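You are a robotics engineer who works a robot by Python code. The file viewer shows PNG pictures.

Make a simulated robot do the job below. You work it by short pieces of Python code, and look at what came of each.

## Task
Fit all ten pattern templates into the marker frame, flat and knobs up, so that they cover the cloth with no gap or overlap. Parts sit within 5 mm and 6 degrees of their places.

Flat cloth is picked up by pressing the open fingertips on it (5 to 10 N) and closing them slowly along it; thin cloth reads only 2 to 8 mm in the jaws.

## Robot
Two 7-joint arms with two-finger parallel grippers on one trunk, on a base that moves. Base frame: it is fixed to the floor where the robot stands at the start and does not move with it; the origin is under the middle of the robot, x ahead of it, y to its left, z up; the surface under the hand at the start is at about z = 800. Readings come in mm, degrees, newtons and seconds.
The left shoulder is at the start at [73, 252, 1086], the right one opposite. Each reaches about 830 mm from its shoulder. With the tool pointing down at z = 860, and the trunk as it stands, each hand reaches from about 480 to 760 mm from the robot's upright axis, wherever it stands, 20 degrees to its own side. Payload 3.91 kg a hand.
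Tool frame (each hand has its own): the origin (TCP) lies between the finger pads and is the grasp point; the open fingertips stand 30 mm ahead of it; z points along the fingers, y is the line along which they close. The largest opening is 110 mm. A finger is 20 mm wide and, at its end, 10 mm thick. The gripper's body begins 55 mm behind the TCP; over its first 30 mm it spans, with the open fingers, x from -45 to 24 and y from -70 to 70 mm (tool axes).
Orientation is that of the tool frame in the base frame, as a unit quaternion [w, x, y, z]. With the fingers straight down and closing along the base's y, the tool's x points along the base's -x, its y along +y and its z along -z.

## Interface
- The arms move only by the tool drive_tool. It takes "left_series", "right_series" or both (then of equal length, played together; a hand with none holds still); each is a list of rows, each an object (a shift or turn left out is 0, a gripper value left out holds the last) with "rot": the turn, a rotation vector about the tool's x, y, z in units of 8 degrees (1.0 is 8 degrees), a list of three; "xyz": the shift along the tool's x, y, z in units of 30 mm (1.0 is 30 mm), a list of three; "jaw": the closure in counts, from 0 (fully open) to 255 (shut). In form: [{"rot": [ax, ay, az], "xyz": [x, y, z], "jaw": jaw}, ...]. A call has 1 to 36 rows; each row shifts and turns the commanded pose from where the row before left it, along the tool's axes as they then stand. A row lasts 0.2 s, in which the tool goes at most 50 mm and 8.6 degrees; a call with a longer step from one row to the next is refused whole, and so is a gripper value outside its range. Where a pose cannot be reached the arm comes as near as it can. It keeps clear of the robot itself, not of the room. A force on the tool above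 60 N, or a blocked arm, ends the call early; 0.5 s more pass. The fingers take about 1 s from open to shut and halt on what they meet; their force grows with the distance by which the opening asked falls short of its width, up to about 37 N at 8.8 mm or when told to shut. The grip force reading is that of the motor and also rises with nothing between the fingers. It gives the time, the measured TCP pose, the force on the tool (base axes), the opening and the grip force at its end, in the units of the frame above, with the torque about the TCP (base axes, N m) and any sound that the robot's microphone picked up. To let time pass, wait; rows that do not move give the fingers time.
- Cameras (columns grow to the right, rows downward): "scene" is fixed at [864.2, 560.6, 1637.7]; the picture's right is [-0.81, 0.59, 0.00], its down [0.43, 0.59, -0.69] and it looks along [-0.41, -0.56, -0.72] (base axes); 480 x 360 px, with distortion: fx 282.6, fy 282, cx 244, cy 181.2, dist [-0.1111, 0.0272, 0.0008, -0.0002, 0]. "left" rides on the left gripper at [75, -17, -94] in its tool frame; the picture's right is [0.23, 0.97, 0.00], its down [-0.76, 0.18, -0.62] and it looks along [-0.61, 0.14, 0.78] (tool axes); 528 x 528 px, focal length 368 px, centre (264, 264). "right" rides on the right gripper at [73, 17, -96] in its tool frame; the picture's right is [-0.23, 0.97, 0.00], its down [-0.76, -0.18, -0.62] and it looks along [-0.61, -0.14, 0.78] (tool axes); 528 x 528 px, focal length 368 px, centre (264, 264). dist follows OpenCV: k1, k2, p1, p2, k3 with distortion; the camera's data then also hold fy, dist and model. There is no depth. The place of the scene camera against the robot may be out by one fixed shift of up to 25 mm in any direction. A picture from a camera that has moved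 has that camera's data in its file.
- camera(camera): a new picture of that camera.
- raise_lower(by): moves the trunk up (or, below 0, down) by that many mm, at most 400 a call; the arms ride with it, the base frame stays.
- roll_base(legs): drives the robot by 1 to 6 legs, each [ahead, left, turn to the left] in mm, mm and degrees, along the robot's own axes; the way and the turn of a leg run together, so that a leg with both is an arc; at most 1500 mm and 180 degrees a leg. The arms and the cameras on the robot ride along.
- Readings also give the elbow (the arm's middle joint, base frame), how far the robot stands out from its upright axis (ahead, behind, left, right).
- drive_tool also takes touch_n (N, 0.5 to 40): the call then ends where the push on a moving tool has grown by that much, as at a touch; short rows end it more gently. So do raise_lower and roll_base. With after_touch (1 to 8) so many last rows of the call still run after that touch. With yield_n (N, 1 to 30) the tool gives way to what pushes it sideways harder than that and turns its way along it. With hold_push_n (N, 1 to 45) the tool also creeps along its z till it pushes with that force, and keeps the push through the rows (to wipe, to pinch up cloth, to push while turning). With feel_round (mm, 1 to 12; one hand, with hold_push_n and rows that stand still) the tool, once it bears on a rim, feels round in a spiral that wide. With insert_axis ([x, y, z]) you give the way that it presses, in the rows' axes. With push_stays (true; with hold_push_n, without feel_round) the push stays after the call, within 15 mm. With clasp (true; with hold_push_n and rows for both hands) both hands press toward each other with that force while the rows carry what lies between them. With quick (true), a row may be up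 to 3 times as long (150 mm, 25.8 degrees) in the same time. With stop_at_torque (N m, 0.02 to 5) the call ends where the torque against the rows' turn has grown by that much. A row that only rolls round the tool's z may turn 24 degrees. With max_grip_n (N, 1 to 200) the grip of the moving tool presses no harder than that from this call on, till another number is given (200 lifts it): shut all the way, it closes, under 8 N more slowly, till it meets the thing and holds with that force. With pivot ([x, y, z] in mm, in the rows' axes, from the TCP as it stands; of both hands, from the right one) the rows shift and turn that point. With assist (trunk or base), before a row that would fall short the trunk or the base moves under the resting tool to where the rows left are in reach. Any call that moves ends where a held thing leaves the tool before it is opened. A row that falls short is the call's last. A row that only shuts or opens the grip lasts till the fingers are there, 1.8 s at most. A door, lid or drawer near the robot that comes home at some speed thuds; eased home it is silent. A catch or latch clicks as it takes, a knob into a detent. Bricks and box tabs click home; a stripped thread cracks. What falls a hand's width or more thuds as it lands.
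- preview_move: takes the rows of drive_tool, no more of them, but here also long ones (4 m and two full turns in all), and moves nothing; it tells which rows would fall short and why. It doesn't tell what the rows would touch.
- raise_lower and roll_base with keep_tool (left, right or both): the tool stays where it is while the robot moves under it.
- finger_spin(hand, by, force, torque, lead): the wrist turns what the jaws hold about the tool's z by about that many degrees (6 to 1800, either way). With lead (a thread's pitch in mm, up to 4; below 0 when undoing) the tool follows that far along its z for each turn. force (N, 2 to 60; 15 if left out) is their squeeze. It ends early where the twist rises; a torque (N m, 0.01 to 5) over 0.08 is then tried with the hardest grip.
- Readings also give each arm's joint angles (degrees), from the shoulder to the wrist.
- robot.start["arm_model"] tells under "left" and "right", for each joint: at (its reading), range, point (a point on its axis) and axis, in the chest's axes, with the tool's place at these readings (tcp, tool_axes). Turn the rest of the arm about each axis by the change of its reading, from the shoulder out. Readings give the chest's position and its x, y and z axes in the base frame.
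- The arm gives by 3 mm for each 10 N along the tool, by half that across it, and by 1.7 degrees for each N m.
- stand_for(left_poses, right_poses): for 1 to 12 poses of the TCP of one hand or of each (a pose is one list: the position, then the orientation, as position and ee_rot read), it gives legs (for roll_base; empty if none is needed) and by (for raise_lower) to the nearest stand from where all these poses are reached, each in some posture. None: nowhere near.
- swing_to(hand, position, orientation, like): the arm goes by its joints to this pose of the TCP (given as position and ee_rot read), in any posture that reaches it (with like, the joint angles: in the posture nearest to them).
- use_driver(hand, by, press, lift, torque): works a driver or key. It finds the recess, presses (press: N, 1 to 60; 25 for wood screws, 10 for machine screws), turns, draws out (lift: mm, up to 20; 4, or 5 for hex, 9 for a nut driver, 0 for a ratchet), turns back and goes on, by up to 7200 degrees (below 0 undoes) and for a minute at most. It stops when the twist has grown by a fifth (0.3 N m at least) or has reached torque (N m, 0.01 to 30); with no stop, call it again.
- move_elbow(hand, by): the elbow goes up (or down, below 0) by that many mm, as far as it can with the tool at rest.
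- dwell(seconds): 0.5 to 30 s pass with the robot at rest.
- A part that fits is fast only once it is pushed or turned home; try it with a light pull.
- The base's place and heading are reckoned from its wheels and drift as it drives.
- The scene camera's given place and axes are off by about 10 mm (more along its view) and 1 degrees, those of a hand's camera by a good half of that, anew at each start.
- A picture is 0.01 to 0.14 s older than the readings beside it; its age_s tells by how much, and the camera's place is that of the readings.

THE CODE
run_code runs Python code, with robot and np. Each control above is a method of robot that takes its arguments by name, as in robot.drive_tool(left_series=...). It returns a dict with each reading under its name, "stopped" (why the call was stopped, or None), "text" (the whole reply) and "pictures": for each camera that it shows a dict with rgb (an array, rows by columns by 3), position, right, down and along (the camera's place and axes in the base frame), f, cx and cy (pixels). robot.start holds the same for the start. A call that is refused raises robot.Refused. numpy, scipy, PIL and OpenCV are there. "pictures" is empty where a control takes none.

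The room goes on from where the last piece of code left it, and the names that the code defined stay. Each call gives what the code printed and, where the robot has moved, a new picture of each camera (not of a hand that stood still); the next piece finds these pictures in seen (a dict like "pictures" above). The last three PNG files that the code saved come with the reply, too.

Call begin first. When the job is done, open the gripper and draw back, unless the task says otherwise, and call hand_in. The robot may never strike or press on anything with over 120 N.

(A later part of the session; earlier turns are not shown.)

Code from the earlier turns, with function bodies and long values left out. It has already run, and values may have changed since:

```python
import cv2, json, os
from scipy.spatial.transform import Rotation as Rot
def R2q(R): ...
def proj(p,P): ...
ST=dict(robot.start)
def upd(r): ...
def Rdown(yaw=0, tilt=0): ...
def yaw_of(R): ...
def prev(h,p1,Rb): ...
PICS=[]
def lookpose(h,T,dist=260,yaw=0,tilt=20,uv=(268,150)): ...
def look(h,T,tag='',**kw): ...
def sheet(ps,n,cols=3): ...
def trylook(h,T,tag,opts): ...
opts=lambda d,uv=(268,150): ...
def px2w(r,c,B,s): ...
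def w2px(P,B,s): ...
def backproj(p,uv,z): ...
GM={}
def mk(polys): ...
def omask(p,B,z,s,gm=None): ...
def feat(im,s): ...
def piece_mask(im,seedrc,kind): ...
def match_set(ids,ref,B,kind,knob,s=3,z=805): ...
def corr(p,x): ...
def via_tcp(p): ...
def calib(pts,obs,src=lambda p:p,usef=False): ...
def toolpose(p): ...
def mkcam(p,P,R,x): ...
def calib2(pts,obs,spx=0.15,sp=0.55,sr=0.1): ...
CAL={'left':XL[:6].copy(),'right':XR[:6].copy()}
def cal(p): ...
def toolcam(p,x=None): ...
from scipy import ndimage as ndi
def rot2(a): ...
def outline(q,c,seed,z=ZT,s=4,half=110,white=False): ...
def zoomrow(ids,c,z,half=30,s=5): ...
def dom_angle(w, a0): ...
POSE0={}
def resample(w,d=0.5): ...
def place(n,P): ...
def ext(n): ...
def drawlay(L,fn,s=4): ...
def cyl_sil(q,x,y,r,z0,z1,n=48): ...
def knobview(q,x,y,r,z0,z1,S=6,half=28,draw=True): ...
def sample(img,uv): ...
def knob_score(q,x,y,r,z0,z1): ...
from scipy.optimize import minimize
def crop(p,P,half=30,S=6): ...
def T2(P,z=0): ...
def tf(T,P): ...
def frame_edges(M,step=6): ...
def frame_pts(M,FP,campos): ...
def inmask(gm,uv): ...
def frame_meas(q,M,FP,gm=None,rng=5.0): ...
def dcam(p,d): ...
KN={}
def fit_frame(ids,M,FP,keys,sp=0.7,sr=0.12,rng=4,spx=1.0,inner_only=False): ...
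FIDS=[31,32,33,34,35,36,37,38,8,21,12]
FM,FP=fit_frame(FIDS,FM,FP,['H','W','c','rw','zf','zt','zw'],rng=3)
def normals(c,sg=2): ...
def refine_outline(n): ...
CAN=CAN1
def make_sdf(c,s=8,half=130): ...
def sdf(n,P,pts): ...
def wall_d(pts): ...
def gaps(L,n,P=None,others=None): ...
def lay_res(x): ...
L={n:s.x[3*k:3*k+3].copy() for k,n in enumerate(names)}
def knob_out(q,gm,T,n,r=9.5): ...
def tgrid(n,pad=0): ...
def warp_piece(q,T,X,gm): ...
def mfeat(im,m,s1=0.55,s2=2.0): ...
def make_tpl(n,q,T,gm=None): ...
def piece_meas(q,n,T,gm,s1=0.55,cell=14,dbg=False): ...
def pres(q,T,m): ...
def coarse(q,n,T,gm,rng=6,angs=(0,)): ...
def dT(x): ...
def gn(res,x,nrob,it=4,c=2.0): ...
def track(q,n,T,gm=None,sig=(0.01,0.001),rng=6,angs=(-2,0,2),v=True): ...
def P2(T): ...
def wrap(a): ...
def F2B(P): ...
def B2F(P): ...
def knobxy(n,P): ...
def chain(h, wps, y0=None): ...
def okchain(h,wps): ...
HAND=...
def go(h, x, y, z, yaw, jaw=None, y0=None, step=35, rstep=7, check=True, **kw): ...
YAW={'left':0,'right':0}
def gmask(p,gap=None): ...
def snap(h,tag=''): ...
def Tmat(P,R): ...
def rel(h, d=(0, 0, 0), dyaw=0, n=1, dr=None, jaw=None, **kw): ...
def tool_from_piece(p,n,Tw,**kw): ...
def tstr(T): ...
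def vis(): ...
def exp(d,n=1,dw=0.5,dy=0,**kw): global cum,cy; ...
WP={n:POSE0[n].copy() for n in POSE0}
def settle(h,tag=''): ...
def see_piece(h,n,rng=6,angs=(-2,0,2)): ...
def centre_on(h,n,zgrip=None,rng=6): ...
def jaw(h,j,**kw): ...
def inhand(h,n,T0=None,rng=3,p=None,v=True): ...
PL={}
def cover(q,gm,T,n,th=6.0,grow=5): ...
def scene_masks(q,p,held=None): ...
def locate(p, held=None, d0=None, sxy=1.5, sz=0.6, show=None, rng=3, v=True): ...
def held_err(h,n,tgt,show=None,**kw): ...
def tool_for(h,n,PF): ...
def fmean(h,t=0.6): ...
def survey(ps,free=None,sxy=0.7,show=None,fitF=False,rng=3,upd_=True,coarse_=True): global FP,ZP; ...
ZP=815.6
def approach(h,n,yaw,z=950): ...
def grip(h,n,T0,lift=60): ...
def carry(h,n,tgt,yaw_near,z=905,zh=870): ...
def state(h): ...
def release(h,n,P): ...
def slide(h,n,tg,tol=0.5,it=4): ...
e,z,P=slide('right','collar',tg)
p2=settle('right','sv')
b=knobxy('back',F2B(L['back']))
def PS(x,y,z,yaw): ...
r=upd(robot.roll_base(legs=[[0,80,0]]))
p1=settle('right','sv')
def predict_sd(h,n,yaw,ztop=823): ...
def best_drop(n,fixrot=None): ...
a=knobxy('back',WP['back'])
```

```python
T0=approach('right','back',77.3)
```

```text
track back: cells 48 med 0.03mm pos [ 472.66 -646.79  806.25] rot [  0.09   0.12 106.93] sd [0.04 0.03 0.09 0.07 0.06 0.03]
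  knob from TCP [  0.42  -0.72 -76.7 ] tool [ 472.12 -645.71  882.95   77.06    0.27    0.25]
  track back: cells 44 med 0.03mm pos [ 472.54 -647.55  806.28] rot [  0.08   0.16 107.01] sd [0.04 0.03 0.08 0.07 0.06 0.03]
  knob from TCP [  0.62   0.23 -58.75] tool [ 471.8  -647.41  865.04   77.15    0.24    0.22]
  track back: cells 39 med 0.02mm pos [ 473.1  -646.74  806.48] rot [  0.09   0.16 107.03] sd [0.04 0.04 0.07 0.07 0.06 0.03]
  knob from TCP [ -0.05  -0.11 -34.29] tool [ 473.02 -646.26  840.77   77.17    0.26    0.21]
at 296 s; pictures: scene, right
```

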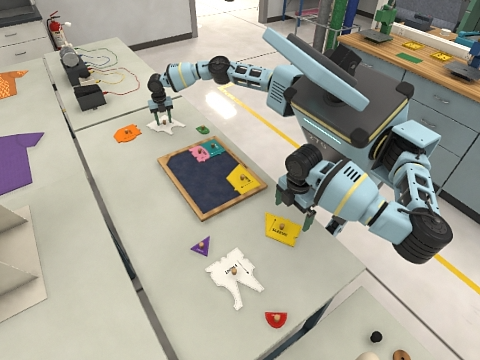

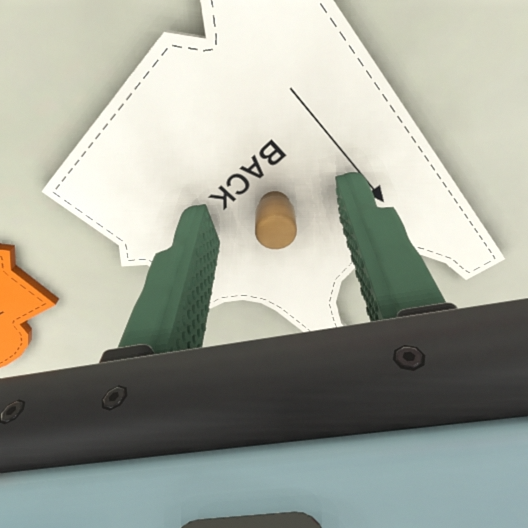

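```python
grip('right','back',T0)
tg=L['back']+[0.4,0.0,0]
carry('right','back',tg,-30)
e,z,tl,P=held_err('right','back',tg,show='m0.png')
rel('right',(-e[0],-e[1],823-z),dyaw=-e[2],n=3)
e,z,tl,P=held_err('right','back',tg,show='m.png')
```

```text
in hand [ -0.5   -0.67 -34.3 ] rot zyx [29.55  0.44 -0.08] gap 15.3 grip 22.4 F [0.24, 0.24, -0.35]
  in hand [ -0.49  -0.67 -34.3 ] rot zyx [29.55  0.44 -0.06] gap 15.3 grip 22.6 F [-0.2, -0.44, -0.85]
  locate: inner 2 outer 12 {'slvB': 9, 'collar': 1} d [-0.59  1.18  0.18 -0.02  0.11  0.07] sd [0.18 0.16 0.22 0.11 0.1  0.09] med 0.35
  back err [ 0.64  2.5  -0.  ] top z 835.45 tilt [-0.09  0.76] F [-0.2, -0.05, -0.65]
  locate: inner 1 outer 8 {'slvB': 9} d [-0.12  1.15  1.01 -0.01  0.06  0.09] sd [0.17 0.16 0.25 0.12 0.11 0.11] med 0.26
  back err [-0.64  0.57  0.04] top z 822.57 tilt [-0.09  0.72] F [0.15, -0.09, -0.74]
at 308 s; pictures: scene, right, m0.png, m.png
```

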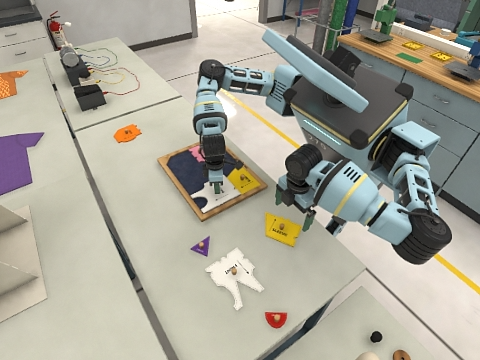

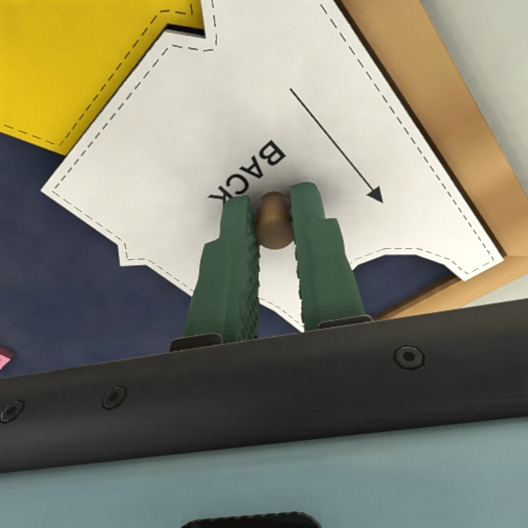

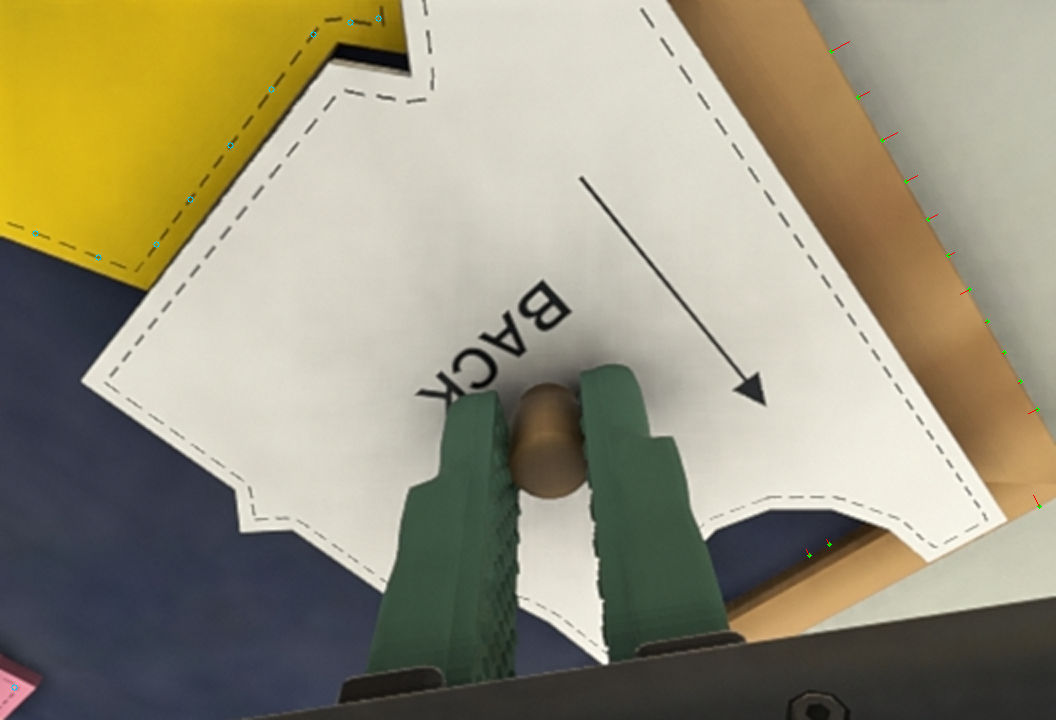

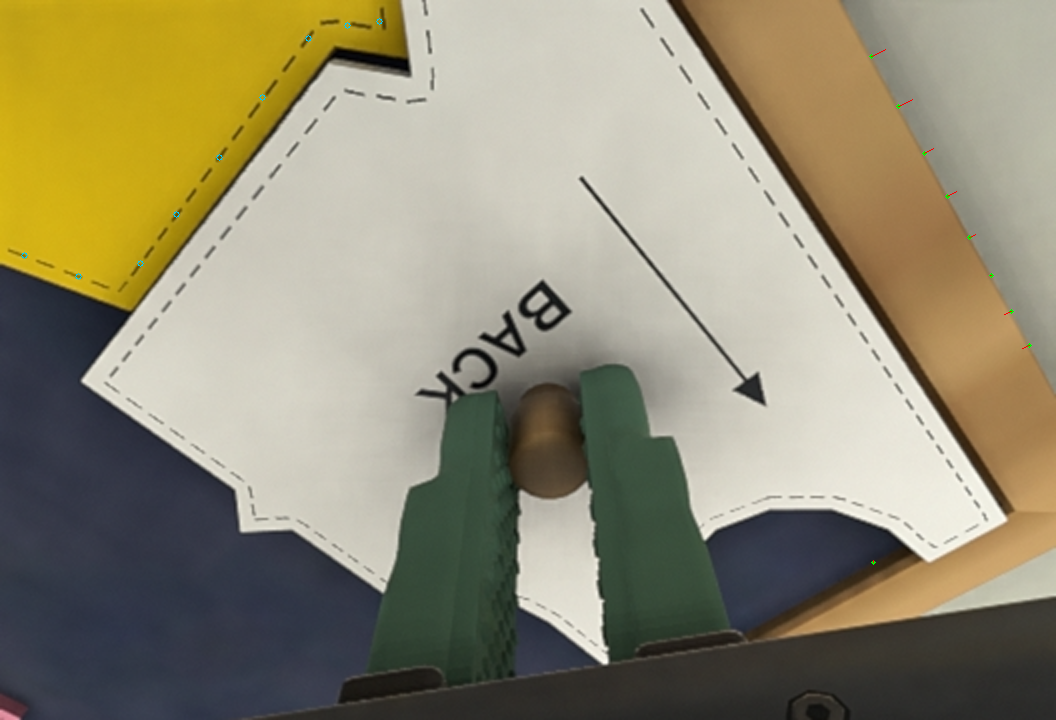

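```python
import inspect
def frame_meas(q,M,FP,gm=None,rng=5.0):
    if gm is None: gm=GM[q['hand']]
    P,N,kind,ok=frame_pts(M,FP,q['position'])
    uv=proj(q,P); Tn=np.c_[-N[:,1],N[:,0],N[:,2]]
    tg=proj(q,P+Tn)-uv; tg/=np.linalg.norm(tg,axis=1)[:,None]+1e-9; nn=np.c_[tg[:,1],-tg[:,0]]
    dn=((proj(q,P+N)-uv)*nn).sum(1); nn*=np.sign(dn)[:,None]; ppm=np.abs(dn)
    out=[]; img=q['rgb'].astype(np.float32)
    for k in np.nonzero(ok)[0]:
        if not inmask(gm,uv[k]): continue
        R_=max(rng*ppm[k],3.5)+2; ts=np.arange(-R_,R_+.01,0.25)
        if R_>60: continue
        S=uv[k]+ts[:,None,None]*nn[k]+np.arange(-3,4)[None,:,None]*tg[k]
        if not inmask(gm,S).all(): continue
        c=cv2.remap(img,S[...,0].astype(np.float32),S[...,1].astype(np.float32),cv2.INTER_LINEAR).mean(1)
        if kind[k]==0:
            sg=c[:,0]-c[:,2]
            if not(sg[:4].mean()<-2 and c[:4].mean()<95 and sg[-4:].mean()>25): continue
            j=np.nonzero(sg>(10))[0][0]
            lo=np.median(sg[max(0,j-16):max(1,j-8)]); hi=sg[min(j+7,len(sg)-1)]; th=(lo+hi)/2
            j=np.nonzero(sg>th)[0][0]
        else:
            sg=c[:,2]-c[:,0]
            if not(sg[0]<-45 and abs(sg[-1])<35 and c[-1].mean()>70): continue
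            g=ndi.gaussian_filter1d(sg,2,order=1); j0=np.argmax(g)
            th=(sg[max(0,j0-10)]+sg[min(len(sg)-1,j0+10)])/2; jj=np.nonzero(sg[max(0,j0-10):]>th)[0]
            if len(jj)==0: continue
            j=jj[0]+max(0,j0-10)
        if j==0 or sg[j]==sg[j-1]: continue
        t=ts[j-1]+0.25*(th-sg[j-1])/(sg[j]-sg[j-1])
        out.append(np.r_[k,uv[k]+t*nn[k],nn[k]])
    return np.array(out).reshape(-1,5)
FM,FP=fit_frame(FIDS,FM,FP,['H','W','c','rw','zf','zt','zw'],rng=3)
rel('right',(0.2,-0.5,0),dr=(0,-0.6,0))
e,z,tl,P=held_err('right','back',tg,show='m.png')
```

```text
FP [467.51, -202.38, -0.4] {'H': 260.68, 'W': 360.87, 'c': 38.4, 'rw': 19.86, 'zf': 811.19, 'zt': 816.33, 'zw': 813.95} sd [0.31 0.27 0.04 0.52 0.59 0.33 0.11 0.76 0.78 1.14] med px 0.06
   31 right 205 [-0.14  0.33  0.5   0.04  0.01 -0.07]
   32 right 84 [ 0.11 -0.26 -0.08 -0.02 -0.01 -0.04]
   33 right 69 [ 0.12  0.02 -0.04  0.01 -0.01 -0.07]
   34 left 89 [ 0.45 -0.05  0.09 -0.   -0.03  0.06]
   35 left 72 [-0.21 -0.5  -0.06 -0.06  0.01  0.08]
   36 left 221 [ 0.45 -0.11 -0.02 -0.04  0.04  0.09]
   37 left 108 [-0.29  0.02 -0.2  -0.    0.04  0.1 ]
   38 right 133 [-0.   -0.01 -0.05 -0.   -0.   -0.12]
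   8 right 11 [-0.5   0.23  0.02  0.01  0.03  0.02]
   21 left 27 [ 0.    0.32 -0.16  0.05  0.01  0.03]
  locate: inner 2 outer 9 {'slvB': 8} d [ 1.02  1.49 -0.26 -0.03  0.06 -0.12] sd [0.16 0.15 0.2  0.11 0.1  0.11] med 0.16
  back err [ 0.32 -0.52 -0.17] top z 822.14 tilt [ 0.01 -0.02] F [-0.05, -0.09, -0.99]
at 309 s; pictures: scene, m.png
```

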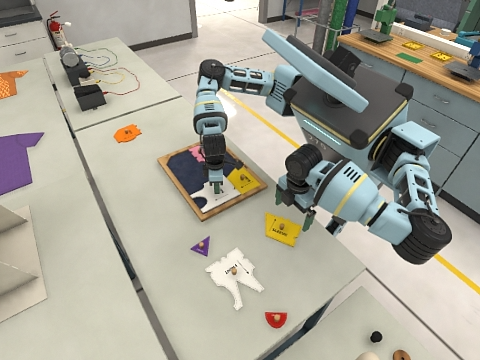

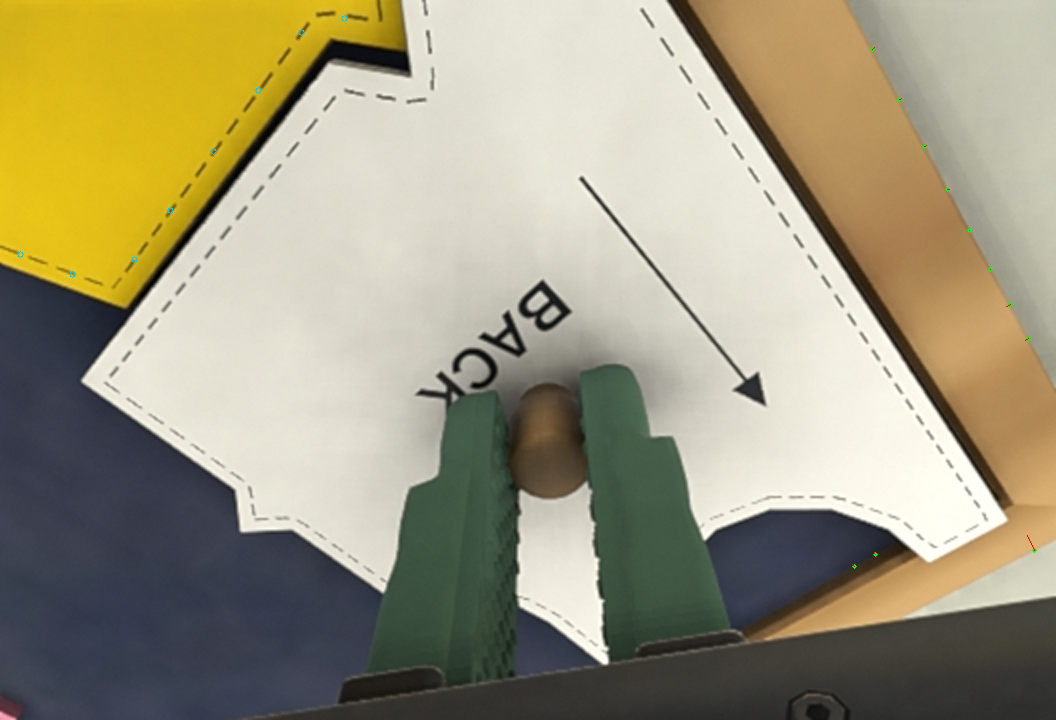

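```python
r=rel('right',(0,0,-8),n=10,touch_n=3)
e,z,tl,P=held_err('right','back',L['back'],show='m.png'); state('right')
```

```text
stop: stopped in row 10 (right hand): the force on the tool changed by as much as was asked; the commanded pose now lies on the row's line, as far along as the tool got
  locate: inner 0 outer 7 {'slvB': 8} d [ 0.55  0.45  0.45 -0.02  0.02 -0.13] sd [0.15 0.15 0.34 0.12 0.12 0.14] med 0.14
  back err [ 0.93 -0.69 -0.21] top z 816.39 tilt [0.1  0.18] F [-0.04, 0.09, 0.3]
   F [0.05 0.06 0.17] M [-0.03, 0.07, -0.03]
at 313 s; pictures: scene, right, m.png
```

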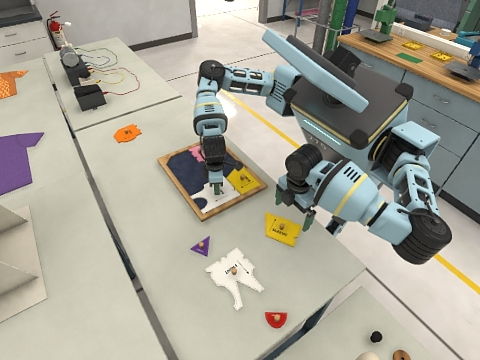

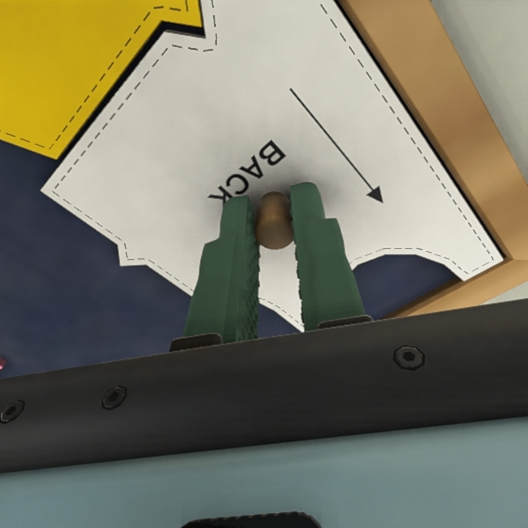

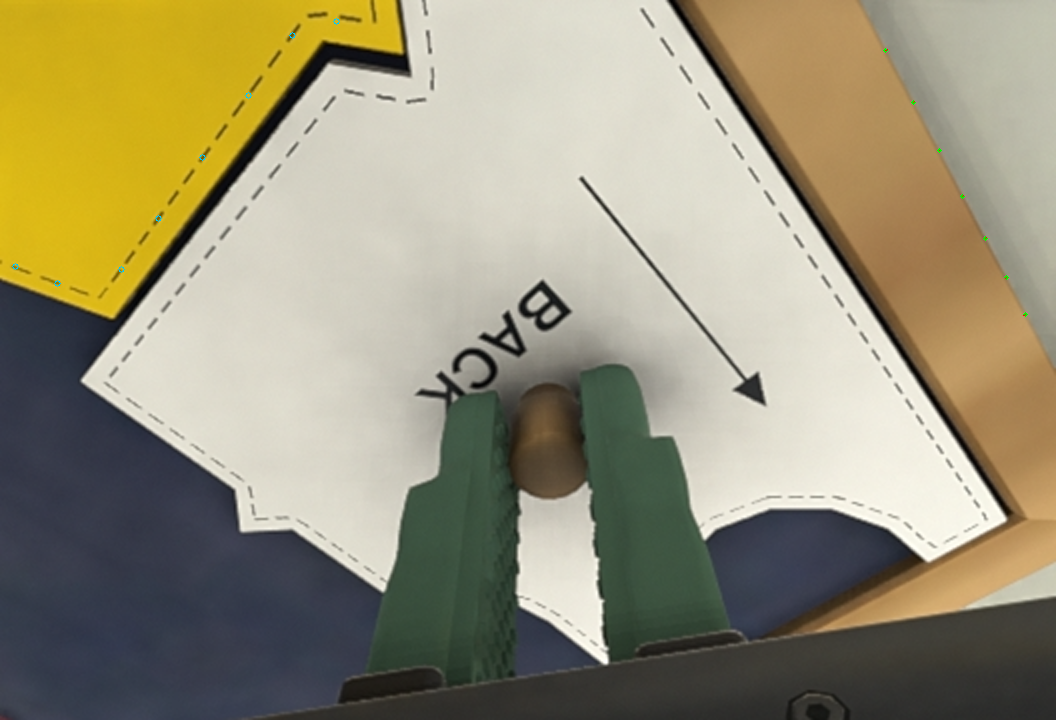

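```python
tg=L['back']+[-0.6,0.9,0]
e,z,P=slide('right','back',tg); state('right')
release('right','back',P)
go('right',470,-90,950,0,jaw=0); p1=settle('right','sv')
go('right',500,-100,950,-70); p2=settle('right','sv')
go('right',400,-110,960,10); p3=settle('right','sv')
qs=survey([p1,p2,p3],free=['slvB','back'],show='m.png',fitF=True)
```

```text
locate: inner 0 outer 7 {'slvB': 8} d [ 0.55  0.45  0.48 -0.02  0.03 -0.13] sd [0.15 0.15 0.34 0.12 0.12 0.14] med 0.15
  back err [ 1.53 -1.59 -0.21] top z 816.37 tilt [0.11 0.19] F [-0.09, 0.23, -0.17]
  stop: stopped in row 2 (right hand): the force on the tool changed by as much as was asked; the commanded pose now lies on the row's line, as far along as the tool got
  locate: inner 0 outer 7 {'slvB': 9} d [ 0.52  0.23  0.92 -0.03  0.05 -0.09] sd [0.14 0.15 0.34 0.12 0.12 0.13] med 0.19
  back err [ 0.09 -0.39 -0.13] top z 816.43 tilt [0.06 0.12] F [-0.13, -0.14, -0.91]
   F [ 0.11  0.11 -1.02] M [0.0, 0.04, 0.01]
   slvB off nominal [-0.88  0.93  0.07] sd [0.11 0.14 0.05]
   back off nominal [-0.56  0.45 -0.18] sd [0.12 0.11 0.04]
   FP [ 467.73 -203.32   -0.22] [0.44 0.44 0.09] ZP 815.76 med 0.21
    pic 104 64 {'slvB': 14, 'back': 59} [-0.42 -0.12 -0.33 -0.06 -0.03  0.05]
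    pic 105 56 {'slvB': 37, 'yoke': 3, 'collar': 8, 'back': 50} [ 0.07 -0.11  0.07 -0.1   0.17 -0.04]
    pic 106 30 {'slvB': 48, 'yoke': 3, 'collar': 13, 'back': 52} [ 0.35  0.24  0.31  0.05  0.08 -0.01]
   gaps slvB {'wall': -0.45, 'back': 0.62}
   gaps back {'wall': 0.16, 'slvB': 0.58}
at 328 s; pictures: scene, right, m.png
```

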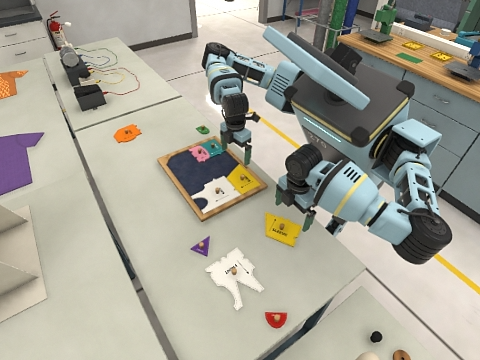

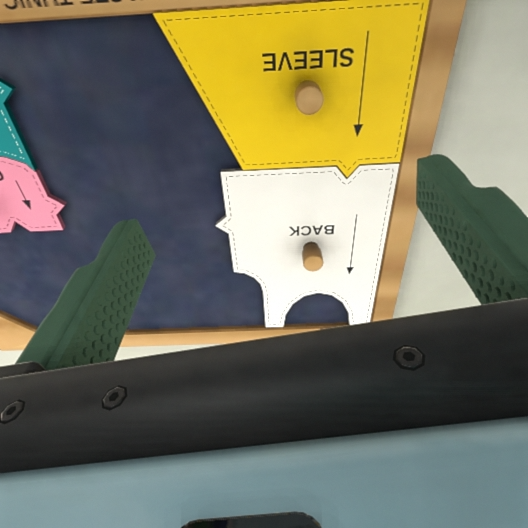

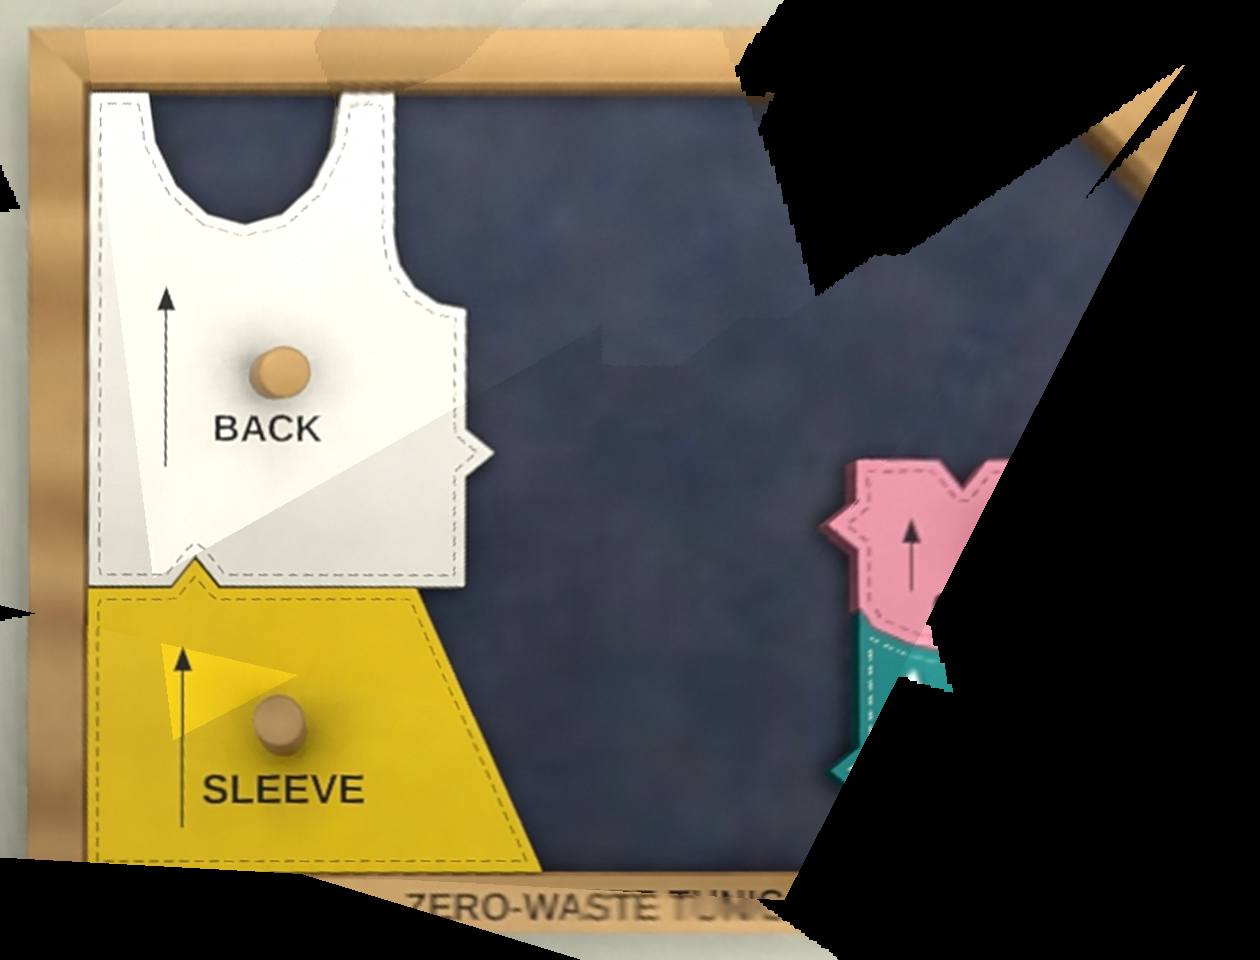

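```python
a=knobxy('pocket',WP['pocket']); b=knobxy('pocket',F2B(L['pocket']))
for yp in (60,30,0,-30,-60): print(yp,predict_sd('right','pocket',yp),okchain('right',[(*a,920,yp-86),(*a,840,yp-86),(*a,900,yp-86),(*b,900,yp),(*b,848,yp)]))
T0=approach('right','pocket',-56.3)
```

```text
60 (array([0.15714739, 0.21904144, 0.08336461]), 31) ok
30 (array([0.21350868, 0.19786725, 0.08079442]), 34) ok
0 (array([0.20848115, 0.11325893, 0.07323497]), 53) ok
-30 (array([0.1563363 , 0.12319981, 0.08643296]), 32) ok
-60 (array([0.14257135, 0.10941371, 0.06263258]), 35) ok
  track pocket: cells 18 med 0.03mm pos [ 335.06 -491.73  805.73] rot [ -0.12   0.16 -86.35] sd [0.12 0.06 0.32 0.23 0.23 0.09]
  knob from TCP [  0.12  -0.69 -80.59] tool [ 334.8  -491.05  886.32  -56.22   -0.15   -0.27]
  track pocket: cells 18 med 0.02mm pos [ 335.06 -491.57  805.16] rot [ -0.1    0.08 -86.32] sd [0.12 0.06 0.29 0.22 0.22 0.09]
  knob from TCP [ -0.45   0.81 -57.86] tool [ 335.37 -492.39  863.02  -56.23   -0.19   -0.26]
  track pocket: cells 17 med 0.02mm pos [ 335.   -491.92  805.74] rot [ -0.07   0.19 -86.25] sd [0.14 0.07 0.27 0.23 0.21 0.1 ]
  knob from TCP [  0.28   0.17 -34.3 ] tool [ 334.57 -492.1   840.05  -56.18   -0.21   -0.28]
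at 335 s; pictures: scene, right
```

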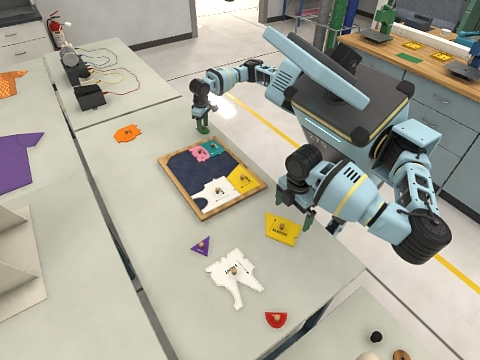

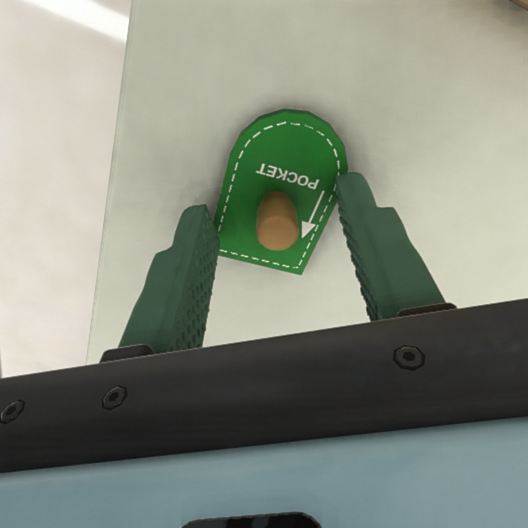

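```python
grip('right','pocket',T0)
tg=L['pocket']+[-1.8,-18,0]
print({m:float(round(float(d.min()),2)) for m,d in gaps(PL,'pocket',tg).items() if d.min()<8})
carry('right','pocket',tg,30)
e,z,tl,P=held_err('right','pocket',tg)
rel('right',(-e[0],-e[1],823-z),dyaw=-e[2],n=3)
e,z,tl,P=held_err('right','pocket',tg)
assert np.hypot(*e[:2])<1.6
r=rel('right',(0,0,-10),n=10,touch_n=3)
e,z,tl,P=held_err('right','pocket',L['pocket'],show='m.png')
```

```text
in hand [ -0.18  -0.53 -34.22] rot zyx [-30.1    0.41  -0.42] gap 14.6 grip 22.7 F [0.13, 0.01, 0.08]
  in hand [ -0.19  -0.53 -34.19] rot zyx [-30.09   0.43  -0.45] gap 14.6 grip 22.5 F [-0.08, 0.1, -0.47]
{'wall': 2.38, 'back': 7.46}
  locate: inner 16 outer 11 {'back': 23} d [-0.34  0.4  -0.58  0.03 -0.02 -0.03] sd [0.17 0.16 0.24 0.07 0.11 0.06] med 0.12
  pocket err [-1.39 -1.15 -0.03] top z 833.98 tilt [-0.35  0.31] F [-0.09, 0.3, -0.09]
  locate: inner 13 outer 10 {'back': 20} d [-0.23  0.39  0.34  0.05 -0.    0.04] sd [0.18 0.18 0.27 0.08 0.11 0.07] med 0.1
  pocket err [ 0.11 -0.3  -0.01] top z 823.45 tilt [-0.35  0.33] F [0.14, 0.02, -0.36]
  stop: stopped in row 10 (right hand): the force on the tool changed by as much as was asked; the commanded pose now lies on the row's line, as far along as the tool got
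  locate: inner 12 outer 9 {'back': 18} d [-0.46  0.66 -0.39  0.04  0.02 -0.06] sd [0.18 0.19 0.28 0.08 0.12 0.08] med 0.11
  pocket err [ -0.98 -18.04  -0.03] top z 815.63 tilt [-0.3   0.27] F [-0.05, 0.55, -0.1]
at 349 s; pictures: scene, right, m.png
```

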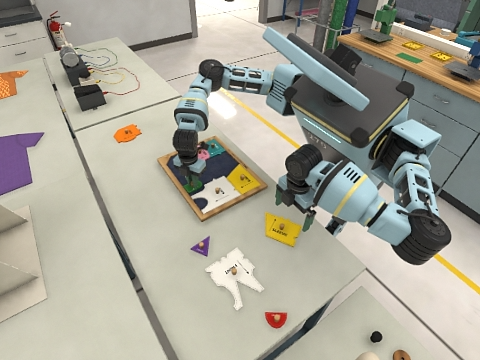

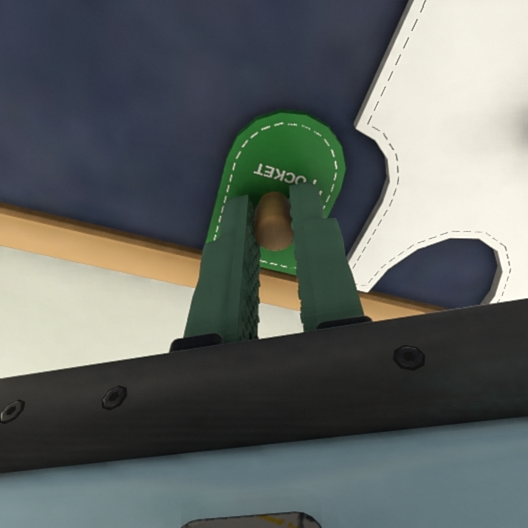

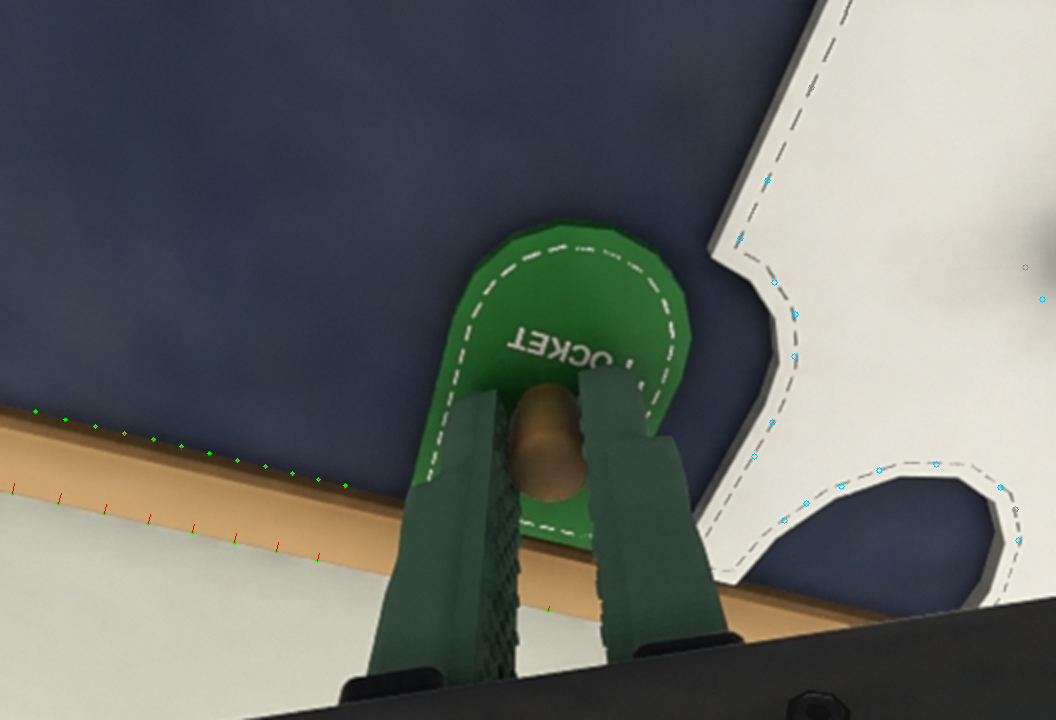

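```python
rel('right',(1.1,15,0),n=8,touch_n=3)
tg=L['pocket']+[0.4,0.9,0]
e,z,P=slide('right','pocket',tg,tol=0.55); state('right')
release('right','pocket',P)
go('right',520,-150,950,0,jaw=0); p1=settle('right','sv')
go('right',540,-170,950,70); p2=settle('right','sv')
qs=survey([p1,p2],free=['pocket','back'],show='m.png',fitF=True)
```

```text
locate: inner 12 outer 7 {'back': 21} d [-0.92  0.87 -0.03  0.04 -0.01  0.01] sd [0.15 0.15 0.22 0.07 0.11 0.07] med 0.09
  pocket err [-0.5  -3.5   0.03] top z 815.42 tilt [-0.25  0.26] F [0.33, -0.25, -0.23]
  locate: inner 12 outer 9 {'back': 20} d [-0.17  0.26 -0.39  0.05 -0.01 -0.  ] sd [0.15 0.15 0.21 0.07 0.11 0.07] med 0.12
  pocket err [-0.08 -0.45  0.02] top z 815.52 tilt [-0.24  0.24] F [0.15, -0.29, -0.16]
   F [-0.17 -0.05 -0.19] M [0.0, -0.04, 0.01]
   pocket off nominal [ 0.48  0.18 -0.08] sd [0.1  0.14 0.1 ]
   back off nominal [-0.53  0.16 -0.25] sd [0.1  0.12 0.05]
   FP [ 468.18 -203.53   -0.19] [0.53 0.53 0.11] ZP 815.71 med 0.17
    pic 117 51 {'collar': 5, 'back': 40, 'pocket': 20} [ 0.61 -0.11  0.38 -0.08 -0.1   0.  ]
    pic 118 59 {'slvB': 8, 'back': 53, 'pocket': 18} [-0.61  0.11 -0.22  0.04  0.04  0.01]
   gaps pocket {'wall': 0.08, 'back': 0.34}
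   gaps back {'wall': 0.37, 'slvB': 0.48, 'pocket': 0.28}
at 362 s; pictures: scene, right, m.png
```

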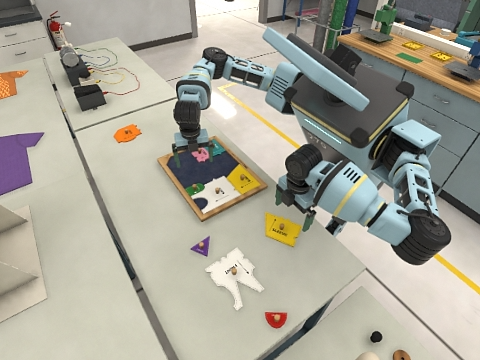

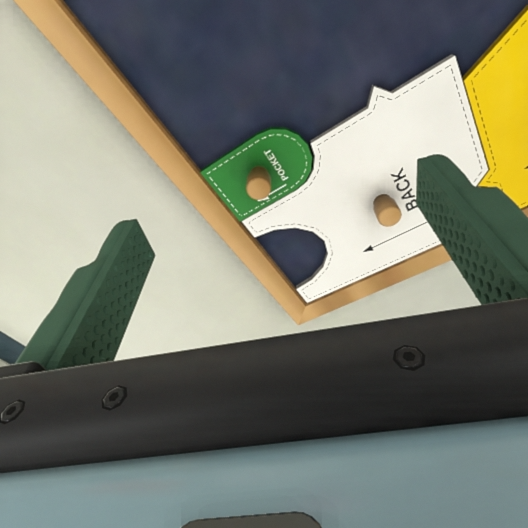

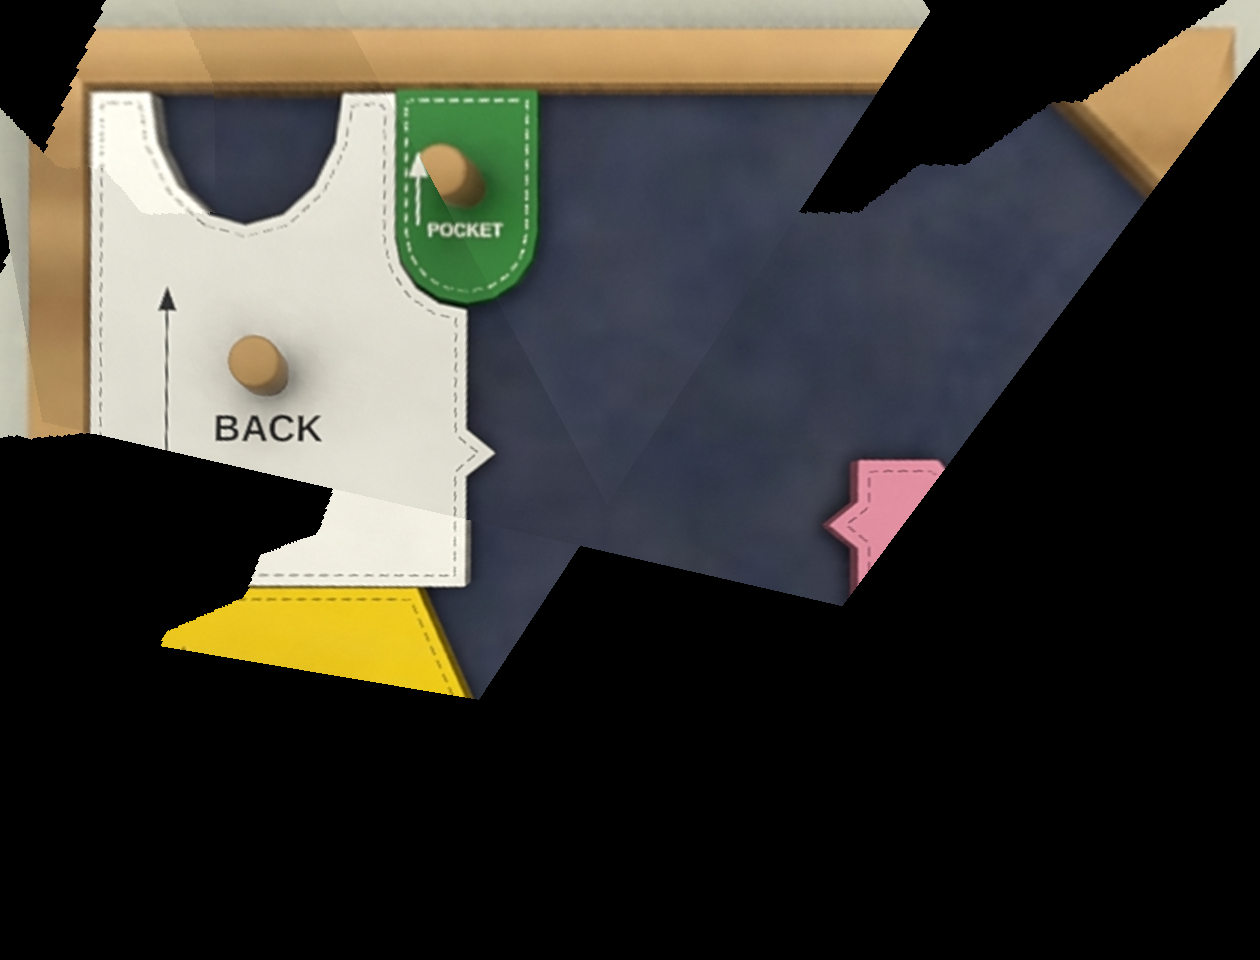

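```python
go('right',450,-300,980,0)
r=upd(robot.roll_base(legs=[[0,-220,0]])); print(r['stopped'],r['robot x, y, heading'],r['left_position'],r['right_position'])
go('left',420,-100,970,0); p1=settle('left','sv')
q,d,sd=locate(p1,sxy=6,rng=7,show='m.png')
```

```text
None [-0.4, -136.7, 0.4] [430.6, 15.5, 976.3] [452.4, -515.9, 981.3]
  locate: inner 0 outer 26 {'slvB': 35, 'back': 59, 'pocket': 19} d [-1.52 -5.96  0.26 -0.07  0.17  0.23] sd [0.17 0.23 0.18 0.08 0.06 0.03] med 0.21
at 368 s; pictures: scene, right, left, m.png
```

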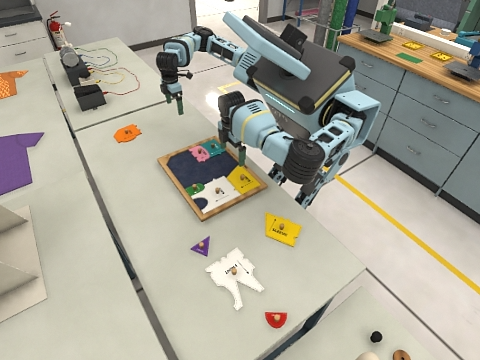

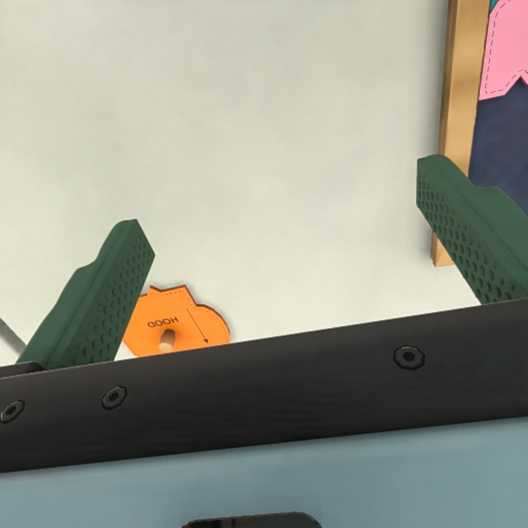

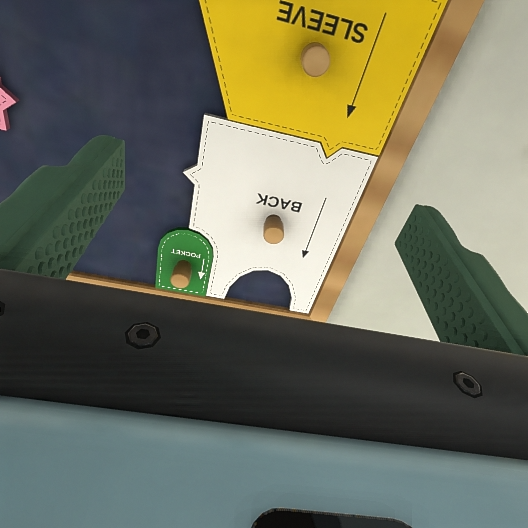

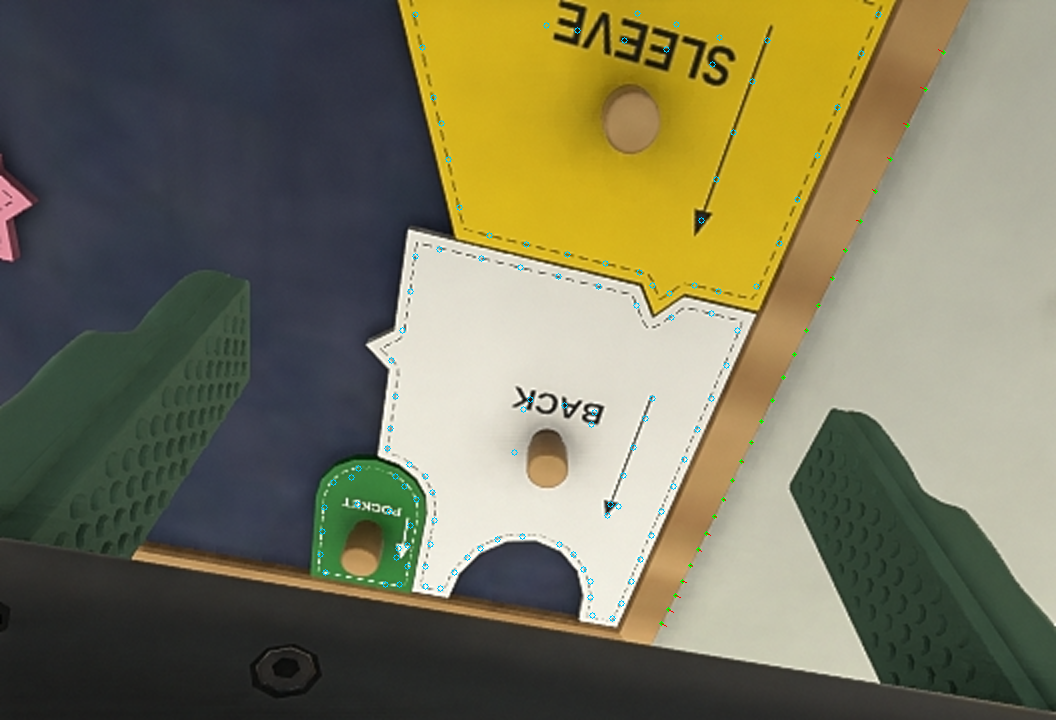

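```python
P0_,_=toolpose(p1); Tc=T2([P0_[0],P0_[1],0])@np.linalg.inv(T2([P0_[0]+d[0],P0_[1]+d[1],d[5]]))
FP=P2(Tc@T2(FP))
FPstart=np.array([467.51,-202.38,-0.4])
ps=[p1]
go('left',385,-200,990,0); ps.append(settle('left','sv'))
go('left',440,-200,980,60); ps.append(settle('left','sv'))
go('left',470,-210,980,150); ps.append(settle('left','sv'))
qs=survey(ps,show='m.png',fitF=True)
REST=['slvA','front','gusset','facing','hood']
for n in REST: WP[n]=P2(T2(FP)@np.linalg.inv(T2(FPstart))@T2(POSE0[n]))
go('left',430,0,980,30)
for n in REST:
    h=HAND[n]; a=knobxy(n,WP[n]); t=F2B(L[n]); b=knobxy(n,t); turn=wrap(t[2]-WP[n][2])
    print(n,np.round(a),np.round(b),round(turn))
    for yp in ((-45,0,45,90,135,180,225) if h=='left' else (90,45,0,-45,-90)):
        y0=yp-turn
        if h=='left' and y0<-80: y0+=360
        if abs(y0)>260: continue
        print('   place yaw',yp,'pick',round(y0),okchain(h,[(*a,920,y0),(*a,840,y0),(*a,900,y0),(*b,900,yp),(*b,848,yp)]),predict_sd(h,n,yp))
```

```text
slvB off nominal [-0.92  0.87  0.08] sd [0.2  0.22 0.09]
   yoke off nominal [-0.61 -1.6   0.02] sd [0.2  0.23 0.1 ]
   collar off nominal [-0.73 -1.07  0.  ] sd [0.2  0.21 0.11]
   back off nominal [-0.62  0.21 -0.22] sd [0.21 0.22 0.09]
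   pocket off nominal [0.54 0.19 0.04] sd [0.13 0.27 0.13]
   FP [ 469.42 -198.19   -0.5 ] [0.37 0.42 0.11] ZP 815.82 med 0.24
    pic 119 26 {'slvB': 35, 'back': 59, 'pocket': 19} [ 0.23 -0.17  0.38 -0.16  0.18 -0.06]
    pic 120 16 {'slvB': 45, 'yoke': 26, 'collar': 23, 'back': 43, 'pocket': 15} [ 0.87  0.07 -0.79 -0.04  0.2  -0.  ]
    pic 121 43 {'slvB': 35, 'back': 50, 'pocket': 13} [0.5  0.61 0.16 0.   0.17 0.05]
    pic 122 37 {'slvB': 35, 'yoke': 34, 'collar': 26, 'back': 32, 'pocket': 6} [-1.6  -0.51 -0.25  0.1  -0.01  0.05]
   gaps slvB {'wall': -0.45, 'back': 0.51}
   gaps yoke {'wall': -1.07, 'collar': -0.36}
   gaps collar {'wall': -0.7, 'yoke': -0.4}
   gaps back {'wall': 0.36, 'slvB': 0.47, 'pocket': 0.37}
   gaps pocket {'wall': 0.05, 'back': 0.41}
slvA [408. 186.] [ 390. -209.] 152
   place yaw -45 pick 163 ok (array([0.1593441 , 0.1691935 , 0.07424939]), 28)
   place yaw 0 pick 208 ok (array([0.12404322, 0.11265335, 0.04919185]), 42)
   place yaw 45 pick 253 ok (array([0.149652  , 0.13360529, 0.07298114]), 37)
   place yaw 90 pick -62 (row 3: joint 7 at its end (1 is at the shoulder); short by 20.0 mm an (array([0.19503143, 0.15541076, 0.08212578]), 18)
   place yaw 135 pick -17 ok (array([0.14845064, 0.14968919, 0.06365943]), 25)
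   place yaw 180 pick 28 ok (array([0.13389562, 0.11998211, 0.06351275]), 31)
   place yaw 225 pick 73 ok (array([0.17220441, 0.14017431, 0.0700361 ]), 28)
front [636. 230.] [ 502. -208.] -94
   place yaw -45 pick 49 ok (array([0.11901543, 0.14740648, 0.05628681]), 32)
   place yaw 0 pick 94 ok (array([0.14375676, 0.1911647 , 0.05966941]), 15)
   place yaw 45 pick 139 ok (array([0.24462912, 0.45602112, 0.10804341]), 21)
   place yaw 90 pick 184 ok (array([0.19669036, 0.18390875, 0.08270996]), 21)
   place yaw 135 pick 229 ok (array([0.13199344, 0.18549382, 0.06115333]), 25)
gusset [673.  92.] [ 578. -219.] -29
   place yaw -45 pick -16 ok (array([0.31048145, 0.16485412, 0.14971784]), 20)
   place yaw 0 pick 29 ok (array([0.18370446, 0.1941449 , 0.06859778]), 49)
   place yaw 45 pick 74 ok (array([0.15644657, 0.41363144, 0.09402768]), 27)
   place yaw 90 pick 119 ok (array([0.20714987, 0.45138615, 0.18107628]), 13)
   place yaw 135 pick 164 ok (array([0.09242406, 0.21575325, 0.05982011]), 27)
   place yaw 180 pick 209 ok (array([0.09437973, 0.16450665, 0.05475642]), 42)
   place yaw 225 pick 254 ok (array([0.15585306, 0.13718916, 0.10239983]), 32)
facing [621. 415.] [579. -71.] 128
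   place yaw -45 pick 187 ok (array([0.13967395, 0.11677023, 0.08488035]), 38)
   place yaw 0 pick 232 ok (array([0.13666002, 0.10843071, 0.08240327]), 53)
   place yaw 90 pick -38 (row 3: joint 7 at its end (1 is at the shoulder); short by 26.0 mm an (array([0.11839585, 0.10014337, 0.04961313]), 38)
   place yaw 135 pick 7 (row 4: joint 7 at its end (1 is at the shoulder); short by 23.0 mm an (array([0.13506935, 0.11285192, 0.05669635]), 40)
   place yaw 180 pick 52 ok (array([0.14314994, 0.12130263, 0.09411161]), 36)
   place yaw 225 pick 97 ok (array([0.15819376, 0.11580369, 0.07851607]), 43)
hood [ 658. -678.] [ 533. -318.] -5
   place yaw 90 pick 95 (row 3: joint 2 at its end (1 is at the shoulder); short by 9.0 mm and (array([0.17866063, 0.2598978 , 0.11208236]), 25)
   place yaw 45 pick 50 (row 2: joint 2 at its end (1 is at the shoulder); short by 8.0 mm and (array([0.13438232, 0.21738825, 0.11413072]), 26)
   place yaw 0 pick 5 (row 2: joint 2 at its end (1 is at the shoulder); short by 9.0 mm and (array([0.12743396, 0.28284936, 0.10632297]), 34)
   place yaw -45 pick -40 (row 2: joint 2 at its end (1 is at the shoulder); short by 9.0 mm and (array([0.13266273, 0.2478217 , 0.11172776]), 33)
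   place yaw -90 pick -85 (row 3: joint 2 at its end (1 is at the shoulder); short by 9.0 mm and (array([0.17146633, 0.20388283, 0.0829328 ]), 38)
at 380 s; pictures: scene, left, m.png
```

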